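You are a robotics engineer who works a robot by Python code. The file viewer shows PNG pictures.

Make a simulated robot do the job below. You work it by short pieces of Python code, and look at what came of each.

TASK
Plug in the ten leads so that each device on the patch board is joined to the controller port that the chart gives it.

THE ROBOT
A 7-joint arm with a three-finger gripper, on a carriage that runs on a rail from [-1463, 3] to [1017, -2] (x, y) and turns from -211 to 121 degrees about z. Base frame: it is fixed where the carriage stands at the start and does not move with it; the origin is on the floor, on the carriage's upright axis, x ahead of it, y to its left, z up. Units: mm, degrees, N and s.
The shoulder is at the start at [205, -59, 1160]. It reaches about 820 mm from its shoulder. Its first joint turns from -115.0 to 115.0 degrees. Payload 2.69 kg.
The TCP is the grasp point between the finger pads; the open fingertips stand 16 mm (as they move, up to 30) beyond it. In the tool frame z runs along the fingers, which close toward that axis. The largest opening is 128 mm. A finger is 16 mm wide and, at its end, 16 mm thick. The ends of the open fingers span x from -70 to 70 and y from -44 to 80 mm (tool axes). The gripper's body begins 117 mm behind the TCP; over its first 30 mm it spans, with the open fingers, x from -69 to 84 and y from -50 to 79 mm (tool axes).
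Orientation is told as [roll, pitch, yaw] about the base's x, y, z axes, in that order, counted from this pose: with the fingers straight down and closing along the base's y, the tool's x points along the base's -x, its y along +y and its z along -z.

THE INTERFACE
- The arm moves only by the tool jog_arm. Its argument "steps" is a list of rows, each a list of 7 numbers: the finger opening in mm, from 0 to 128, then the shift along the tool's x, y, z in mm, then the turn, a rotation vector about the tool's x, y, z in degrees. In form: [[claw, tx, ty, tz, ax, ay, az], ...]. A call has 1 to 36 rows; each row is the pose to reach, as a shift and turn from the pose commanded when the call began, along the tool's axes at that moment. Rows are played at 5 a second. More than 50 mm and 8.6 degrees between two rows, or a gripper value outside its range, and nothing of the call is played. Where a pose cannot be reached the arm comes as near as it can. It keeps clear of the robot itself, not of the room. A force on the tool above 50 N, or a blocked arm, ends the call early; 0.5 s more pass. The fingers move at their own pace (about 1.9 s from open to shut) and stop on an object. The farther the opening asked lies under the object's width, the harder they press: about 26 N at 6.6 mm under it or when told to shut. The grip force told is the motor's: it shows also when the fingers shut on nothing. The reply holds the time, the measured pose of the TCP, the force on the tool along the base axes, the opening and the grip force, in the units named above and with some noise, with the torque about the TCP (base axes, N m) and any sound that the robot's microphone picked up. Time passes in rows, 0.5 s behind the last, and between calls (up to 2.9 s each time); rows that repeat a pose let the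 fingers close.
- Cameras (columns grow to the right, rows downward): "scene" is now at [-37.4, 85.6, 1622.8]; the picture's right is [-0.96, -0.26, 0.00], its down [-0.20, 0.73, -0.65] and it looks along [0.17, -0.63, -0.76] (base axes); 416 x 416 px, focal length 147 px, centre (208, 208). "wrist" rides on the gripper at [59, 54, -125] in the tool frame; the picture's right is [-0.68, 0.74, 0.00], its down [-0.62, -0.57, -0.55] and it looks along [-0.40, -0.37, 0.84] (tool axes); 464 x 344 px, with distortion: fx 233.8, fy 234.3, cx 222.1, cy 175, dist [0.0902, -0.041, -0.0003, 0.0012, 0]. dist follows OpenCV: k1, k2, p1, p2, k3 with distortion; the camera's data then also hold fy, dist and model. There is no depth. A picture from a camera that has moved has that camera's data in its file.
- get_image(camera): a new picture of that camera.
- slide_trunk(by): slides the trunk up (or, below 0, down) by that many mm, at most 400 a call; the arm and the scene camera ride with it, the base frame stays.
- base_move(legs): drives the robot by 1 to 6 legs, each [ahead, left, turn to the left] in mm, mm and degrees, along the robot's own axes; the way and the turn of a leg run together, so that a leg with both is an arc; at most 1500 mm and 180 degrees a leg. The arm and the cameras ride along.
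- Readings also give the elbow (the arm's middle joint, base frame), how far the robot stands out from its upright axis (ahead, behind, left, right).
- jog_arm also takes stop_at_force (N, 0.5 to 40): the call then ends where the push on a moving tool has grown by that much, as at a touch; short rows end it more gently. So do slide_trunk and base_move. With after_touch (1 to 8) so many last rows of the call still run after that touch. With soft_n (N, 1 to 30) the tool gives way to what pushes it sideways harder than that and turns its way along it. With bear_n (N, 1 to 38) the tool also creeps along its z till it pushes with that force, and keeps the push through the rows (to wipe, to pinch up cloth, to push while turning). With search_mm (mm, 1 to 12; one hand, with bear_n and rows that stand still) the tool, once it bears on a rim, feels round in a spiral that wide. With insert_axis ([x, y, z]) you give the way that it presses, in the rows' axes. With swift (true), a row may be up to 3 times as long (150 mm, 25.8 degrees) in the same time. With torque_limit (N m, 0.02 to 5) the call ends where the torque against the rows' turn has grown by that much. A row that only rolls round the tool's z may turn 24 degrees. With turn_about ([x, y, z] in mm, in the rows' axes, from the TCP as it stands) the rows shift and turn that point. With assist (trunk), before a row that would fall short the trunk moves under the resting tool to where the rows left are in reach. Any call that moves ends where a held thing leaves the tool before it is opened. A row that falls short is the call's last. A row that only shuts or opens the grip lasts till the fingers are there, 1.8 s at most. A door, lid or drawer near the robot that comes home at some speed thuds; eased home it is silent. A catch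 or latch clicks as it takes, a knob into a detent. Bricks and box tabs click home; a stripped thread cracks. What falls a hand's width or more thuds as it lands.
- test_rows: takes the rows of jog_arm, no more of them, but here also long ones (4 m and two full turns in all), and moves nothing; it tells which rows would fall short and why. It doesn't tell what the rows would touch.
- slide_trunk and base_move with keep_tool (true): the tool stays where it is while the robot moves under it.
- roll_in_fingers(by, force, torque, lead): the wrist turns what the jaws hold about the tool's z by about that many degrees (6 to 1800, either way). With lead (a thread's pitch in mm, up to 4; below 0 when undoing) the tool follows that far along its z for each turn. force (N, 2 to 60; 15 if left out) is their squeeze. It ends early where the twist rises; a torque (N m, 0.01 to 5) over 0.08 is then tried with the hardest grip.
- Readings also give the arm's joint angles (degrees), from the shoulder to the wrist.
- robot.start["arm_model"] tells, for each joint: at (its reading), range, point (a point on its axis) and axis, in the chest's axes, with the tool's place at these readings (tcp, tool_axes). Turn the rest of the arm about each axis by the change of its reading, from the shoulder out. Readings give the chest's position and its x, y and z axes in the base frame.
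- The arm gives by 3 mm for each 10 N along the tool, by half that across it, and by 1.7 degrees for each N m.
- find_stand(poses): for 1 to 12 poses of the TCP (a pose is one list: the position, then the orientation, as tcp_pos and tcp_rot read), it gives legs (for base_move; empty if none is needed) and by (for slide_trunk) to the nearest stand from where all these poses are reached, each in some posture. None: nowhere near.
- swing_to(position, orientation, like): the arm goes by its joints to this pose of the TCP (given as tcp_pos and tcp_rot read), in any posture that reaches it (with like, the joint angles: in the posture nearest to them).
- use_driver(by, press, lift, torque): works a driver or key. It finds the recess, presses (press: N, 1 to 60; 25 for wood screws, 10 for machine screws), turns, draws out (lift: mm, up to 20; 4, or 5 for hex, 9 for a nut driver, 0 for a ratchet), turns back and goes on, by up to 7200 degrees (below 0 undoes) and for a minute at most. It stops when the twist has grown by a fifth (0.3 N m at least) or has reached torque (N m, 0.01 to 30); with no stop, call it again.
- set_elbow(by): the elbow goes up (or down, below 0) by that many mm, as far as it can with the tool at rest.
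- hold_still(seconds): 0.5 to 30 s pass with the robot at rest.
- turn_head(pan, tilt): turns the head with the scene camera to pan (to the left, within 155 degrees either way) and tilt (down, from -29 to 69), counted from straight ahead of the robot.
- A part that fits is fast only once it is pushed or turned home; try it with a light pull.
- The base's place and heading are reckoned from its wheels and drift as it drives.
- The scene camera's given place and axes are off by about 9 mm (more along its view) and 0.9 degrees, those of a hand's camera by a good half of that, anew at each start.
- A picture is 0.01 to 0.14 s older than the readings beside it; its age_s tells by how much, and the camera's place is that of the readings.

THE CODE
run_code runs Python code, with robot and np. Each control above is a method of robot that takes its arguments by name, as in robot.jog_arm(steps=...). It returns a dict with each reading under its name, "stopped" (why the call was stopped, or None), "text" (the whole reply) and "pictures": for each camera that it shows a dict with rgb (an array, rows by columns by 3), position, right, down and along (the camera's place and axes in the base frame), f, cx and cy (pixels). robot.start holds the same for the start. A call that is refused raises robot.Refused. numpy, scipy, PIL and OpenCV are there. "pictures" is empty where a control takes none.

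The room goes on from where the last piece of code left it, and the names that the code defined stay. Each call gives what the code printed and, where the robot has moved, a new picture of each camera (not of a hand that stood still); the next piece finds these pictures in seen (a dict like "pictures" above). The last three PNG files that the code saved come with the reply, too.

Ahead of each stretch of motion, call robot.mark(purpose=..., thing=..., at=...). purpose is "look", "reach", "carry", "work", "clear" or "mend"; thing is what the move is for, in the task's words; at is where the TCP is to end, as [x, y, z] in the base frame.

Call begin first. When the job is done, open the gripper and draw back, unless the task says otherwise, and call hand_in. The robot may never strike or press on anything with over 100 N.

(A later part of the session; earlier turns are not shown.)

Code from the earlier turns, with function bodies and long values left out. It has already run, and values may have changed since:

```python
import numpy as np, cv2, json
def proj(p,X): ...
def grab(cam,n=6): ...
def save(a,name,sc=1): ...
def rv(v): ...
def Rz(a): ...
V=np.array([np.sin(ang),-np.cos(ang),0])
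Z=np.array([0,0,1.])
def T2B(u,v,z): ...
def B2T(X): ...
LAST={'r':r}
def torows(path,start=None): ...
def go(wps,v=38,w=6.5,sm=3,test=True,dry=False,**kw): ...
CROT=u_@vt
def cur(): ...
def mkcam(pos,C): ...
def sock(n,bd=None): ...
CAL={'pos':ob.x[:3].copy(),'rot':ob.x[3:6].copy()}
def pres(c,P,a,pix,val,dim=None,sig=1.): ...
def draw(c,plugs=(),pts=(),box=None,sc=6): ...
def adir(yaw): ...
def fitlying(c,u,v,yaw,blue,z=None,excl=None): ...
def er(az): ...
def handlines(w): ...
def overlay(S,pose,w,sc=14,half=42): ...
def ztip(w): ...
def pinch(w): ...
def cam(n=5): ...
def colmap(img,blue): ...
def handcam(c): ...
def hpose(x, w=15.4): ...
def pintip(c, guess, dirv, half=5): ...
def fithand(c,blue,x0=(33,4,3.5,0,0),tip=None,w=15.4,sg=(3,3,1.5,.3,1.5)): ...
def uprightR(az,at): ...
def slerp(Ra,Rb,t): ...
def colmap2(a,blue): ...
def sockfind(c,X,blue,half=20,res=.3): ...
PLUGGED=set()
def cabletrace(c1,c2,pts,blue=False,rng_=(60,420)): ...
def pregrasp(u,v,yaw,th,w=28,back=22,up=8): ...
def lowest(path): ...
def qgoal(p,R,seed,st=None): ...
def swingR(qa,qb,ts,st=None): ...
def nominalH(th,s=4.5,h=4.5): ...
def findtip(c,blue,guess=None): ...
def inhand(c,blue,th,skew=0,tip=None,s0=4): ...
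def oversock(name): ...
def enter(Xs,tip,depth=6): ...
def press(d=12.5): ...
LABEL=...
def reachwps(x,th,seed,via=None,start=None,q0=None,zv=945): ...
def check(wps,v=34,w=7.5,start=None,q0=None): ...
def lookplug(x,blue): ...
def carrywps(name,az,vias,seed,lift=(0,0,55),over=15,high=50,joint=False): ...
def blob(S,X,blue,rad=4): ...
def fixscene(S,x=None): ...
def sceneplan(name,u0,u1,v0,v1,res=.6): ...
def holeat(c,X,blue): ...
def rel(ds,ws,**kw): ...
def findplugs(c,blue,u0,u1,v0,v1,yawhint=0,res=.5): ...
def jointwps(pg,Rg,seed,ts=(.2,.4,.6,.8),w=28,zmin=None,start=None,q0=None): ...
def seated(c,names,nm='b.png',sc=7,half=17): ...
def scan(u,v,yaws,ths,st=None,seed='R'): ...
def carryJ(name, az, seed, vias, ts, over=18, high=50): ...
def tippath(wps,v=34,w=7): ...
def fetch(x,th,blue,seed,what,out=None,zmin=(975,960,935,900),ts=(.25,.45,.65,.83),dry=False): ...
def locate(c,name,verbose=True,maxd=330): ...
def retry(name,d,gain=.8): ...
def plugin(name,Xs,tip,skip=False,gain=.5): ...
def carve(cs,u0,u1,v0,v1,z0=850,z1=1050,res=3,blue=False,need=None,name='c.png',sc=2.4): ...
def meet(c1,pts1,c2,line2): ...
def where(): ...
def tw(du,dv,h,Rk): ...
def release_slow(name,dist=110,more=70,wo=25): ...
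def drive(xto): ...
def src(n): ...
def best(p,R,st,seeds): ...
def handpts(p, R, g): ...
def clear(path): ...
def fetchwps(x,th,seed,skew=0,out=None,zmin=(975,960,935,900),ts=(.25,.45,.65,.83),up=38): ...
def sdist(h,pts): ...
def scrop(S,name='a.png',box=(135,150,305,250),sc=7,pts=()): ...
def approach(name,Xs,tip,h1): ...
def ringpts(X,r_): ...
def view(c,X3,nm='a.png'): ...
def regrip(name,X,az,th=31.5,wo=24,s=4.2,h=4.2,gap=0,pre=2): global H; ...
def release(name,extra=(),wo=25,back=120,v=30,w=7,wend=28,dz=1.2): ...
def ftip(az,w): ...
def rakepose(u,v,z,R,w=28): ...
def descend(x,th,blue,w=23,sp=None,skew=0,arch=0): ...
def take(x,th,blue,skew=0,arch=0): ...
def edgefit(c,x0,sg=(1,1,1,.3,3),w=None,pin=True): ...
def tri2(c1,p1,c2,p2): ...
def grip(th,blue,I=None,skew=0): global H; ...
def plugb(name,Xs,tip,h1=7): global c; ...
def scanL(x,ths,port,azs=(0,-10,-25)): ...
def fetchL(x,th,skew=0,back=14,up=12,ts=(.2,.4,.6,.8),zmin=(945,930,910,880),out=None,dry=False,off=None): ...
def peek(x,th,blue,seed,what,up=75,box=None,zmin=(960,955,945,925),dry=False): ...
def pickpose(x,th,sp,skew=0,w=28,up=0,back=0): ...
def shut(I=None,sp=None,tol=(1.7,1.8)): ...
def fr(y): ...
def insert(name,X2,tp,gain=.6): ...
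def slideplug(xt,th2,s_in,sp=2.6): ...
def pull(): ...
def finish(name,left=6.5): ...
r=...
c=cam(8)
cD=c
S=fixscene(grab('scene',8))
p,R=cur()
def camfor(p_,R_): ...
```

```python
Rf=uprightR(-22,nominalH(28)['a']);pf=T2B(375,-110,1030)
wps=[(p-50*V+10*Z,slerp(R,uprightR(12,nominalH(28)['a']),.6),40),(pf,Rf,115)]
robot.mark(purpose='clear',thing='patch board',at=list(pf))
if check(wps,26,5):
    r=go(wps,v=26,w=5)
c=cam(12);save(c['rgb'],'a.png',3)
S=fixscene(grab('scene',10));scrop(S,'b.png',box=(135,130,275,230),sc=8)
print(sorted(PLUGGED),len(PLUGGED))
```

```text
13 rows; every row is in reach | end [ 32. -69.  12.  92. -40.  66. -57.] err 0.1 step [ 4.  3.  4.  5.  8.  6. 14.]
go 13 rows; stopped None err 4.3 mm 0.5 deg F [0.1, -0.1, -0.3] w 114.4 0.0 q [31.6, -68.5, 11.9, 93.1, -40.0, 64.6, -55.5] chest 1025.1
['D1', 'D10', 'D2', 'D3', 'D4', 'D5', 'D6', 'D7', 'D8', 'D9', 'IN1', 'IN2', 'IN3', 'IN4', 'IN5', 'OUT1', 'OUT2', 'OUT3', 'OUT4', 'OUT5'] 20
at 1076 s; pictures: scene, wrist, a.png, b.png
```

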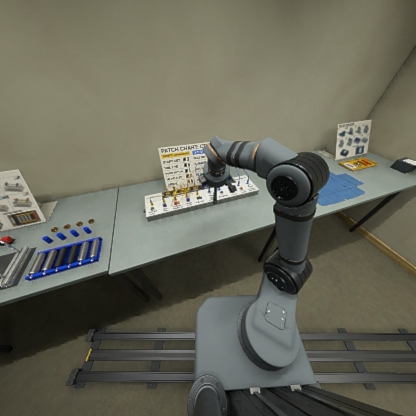

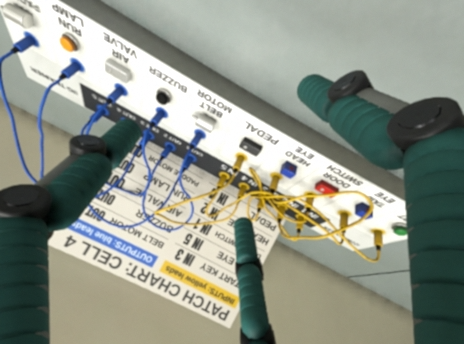

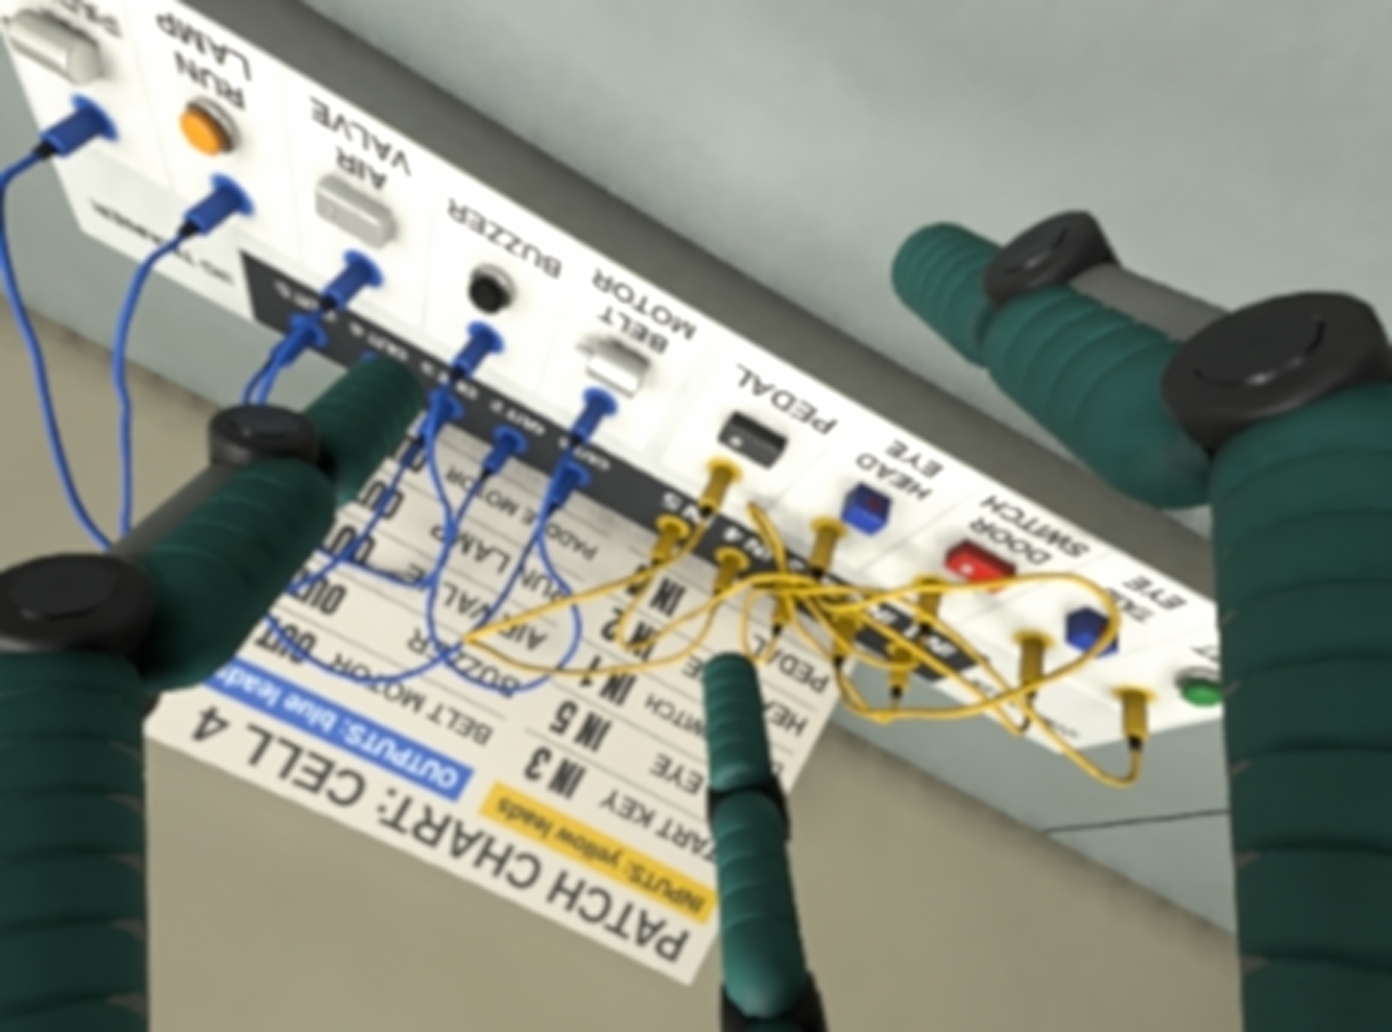

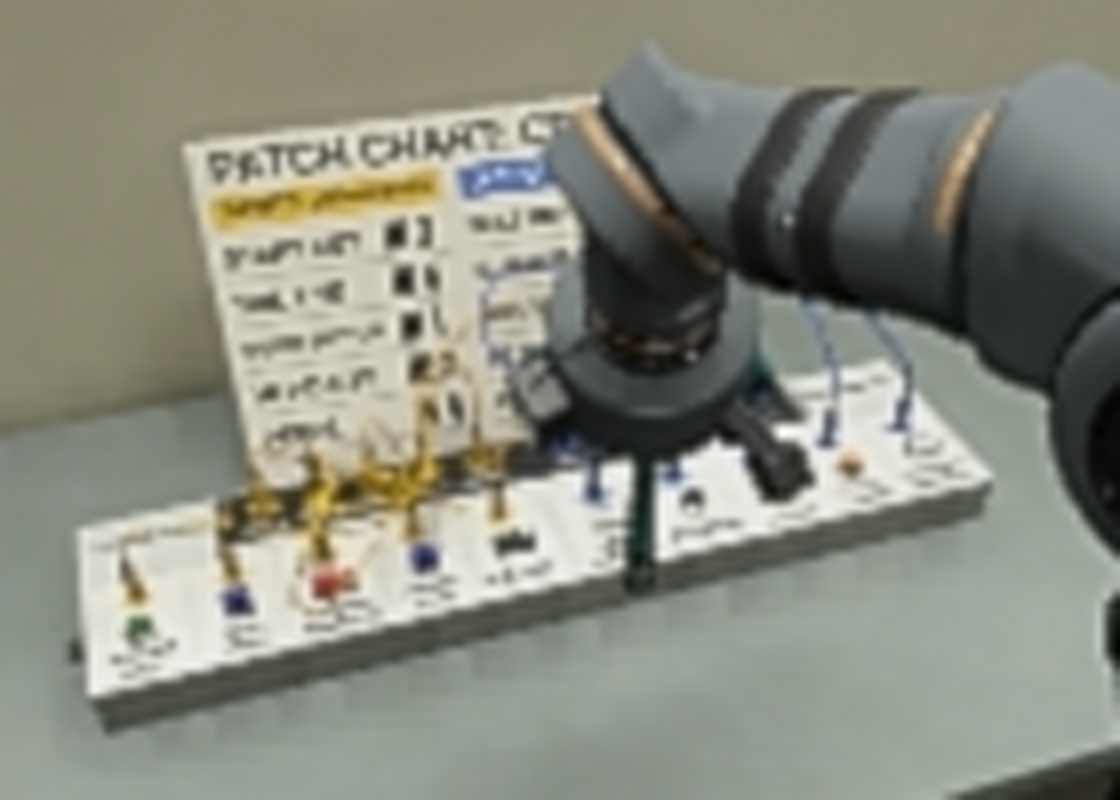

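```python
rows_=[]
for names in (['D1','D2','D3','D4','D5'],['IN1','IN2','IN3','IN4','IN5'],['D6','D7','D8','D9','D10'],['OUT1','OUT2','OUT3','OUT4','OUT5']):
    vis=[]
    for n in names:
        cc=cD if n=='OUT4' else c
        X=sock(n);uv=proj(cc,X+14*Z)[0].round().astype(int);hf=18
        vis.append(draw(cc,[(X+28*Z,-Z)],box=(uv[0]-hf,uv[1]-hf,uv[0]+hf,uv[1]+hf),sc=7))
    rows_.append(np.hstack(vis))
save(np.vstack(rows_),'a.png')
t,R=c['tool'];print([B2T(t+R@ftip(az,114)).round() for az in (90,-30,210)]);print(LAST['r']['text'])
```

```text
[array([ 357., -149.,  977.]), array([ 442.,  -91., 1022.]), array([ 338.,  -48., 1023.])]
time: 1076.0
tcp_pos: [308.9, -583.4, 1026.4]
tcp_rot: [-28.4, -0.4, -2.8]
force: [0.1, -0.1, -0.3]
wrist_torque: [-0.02, 0.0, -0.02]
width: 114.4
grip_force: 0.0
joint angles: [31.6, -68.5, 11.9, 93.1, -40.0, 64.6, -55.5]
elbow: [163.0, -267.7, 1300.4]
joints allow a turn about the tool's z of: [230.0, -110.0]
trunk travel left (down, up): [-643.0, 347.0]
robot x, y, heading: [180.3, 2.2, -87.3]
stands out: [642.0, 219.0, 1053.0, 1856.0]
chest position: [179.9, 0.2, 1025.1]
chest axes: [[0.0436, -0.999, 0.0], [0.999, 0.0436, -0.0002], [0.0002, 0.0, 1.0]]
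head pan, tilt: [-2.0, 45.1]
stops so far: 1, the hardest at 52 N
at 1076 s; pictures: a.png
```

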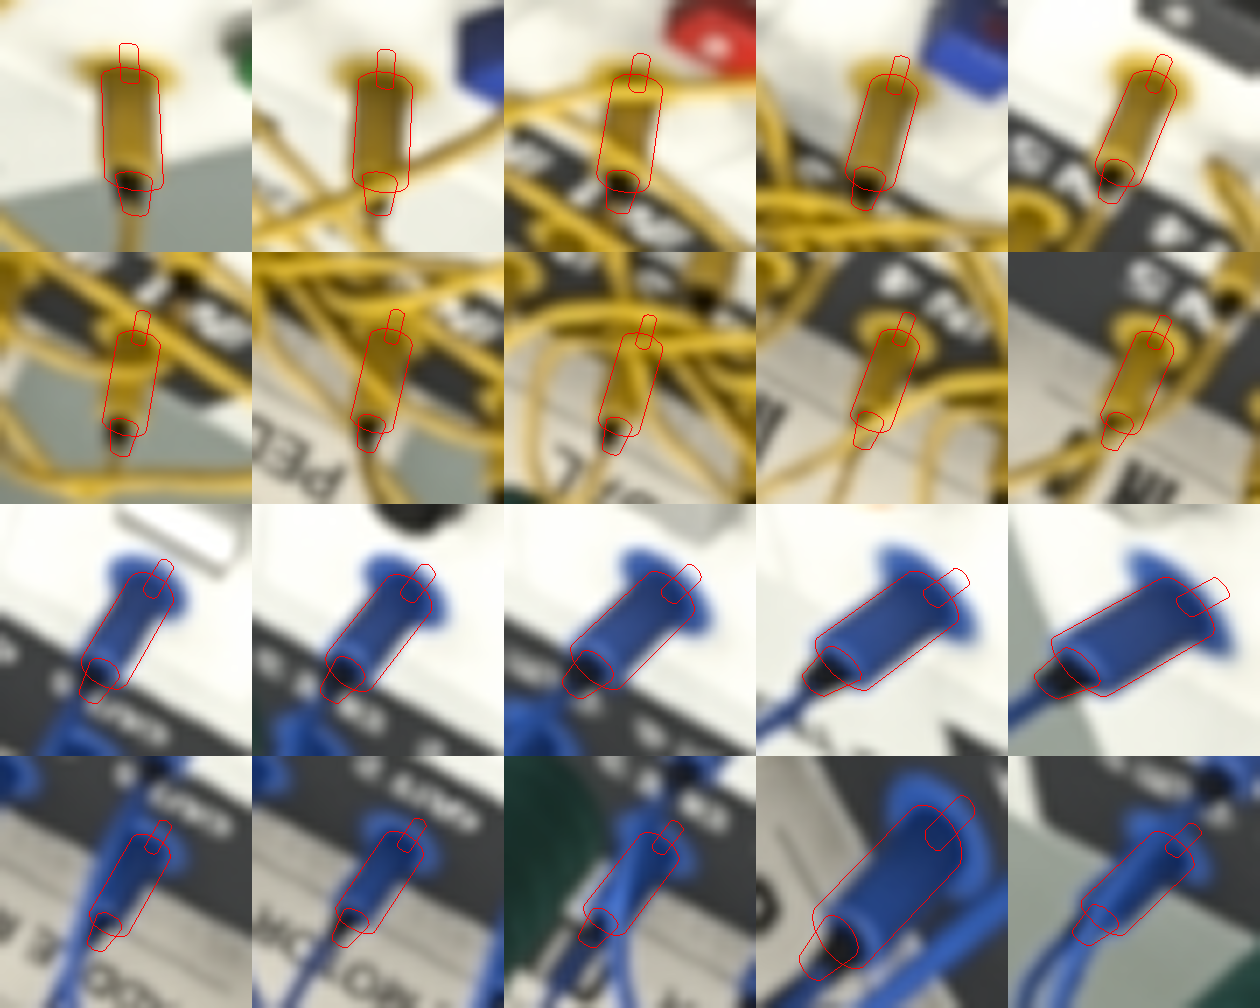

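Request:
hand_in()

```text
Handed in.
```

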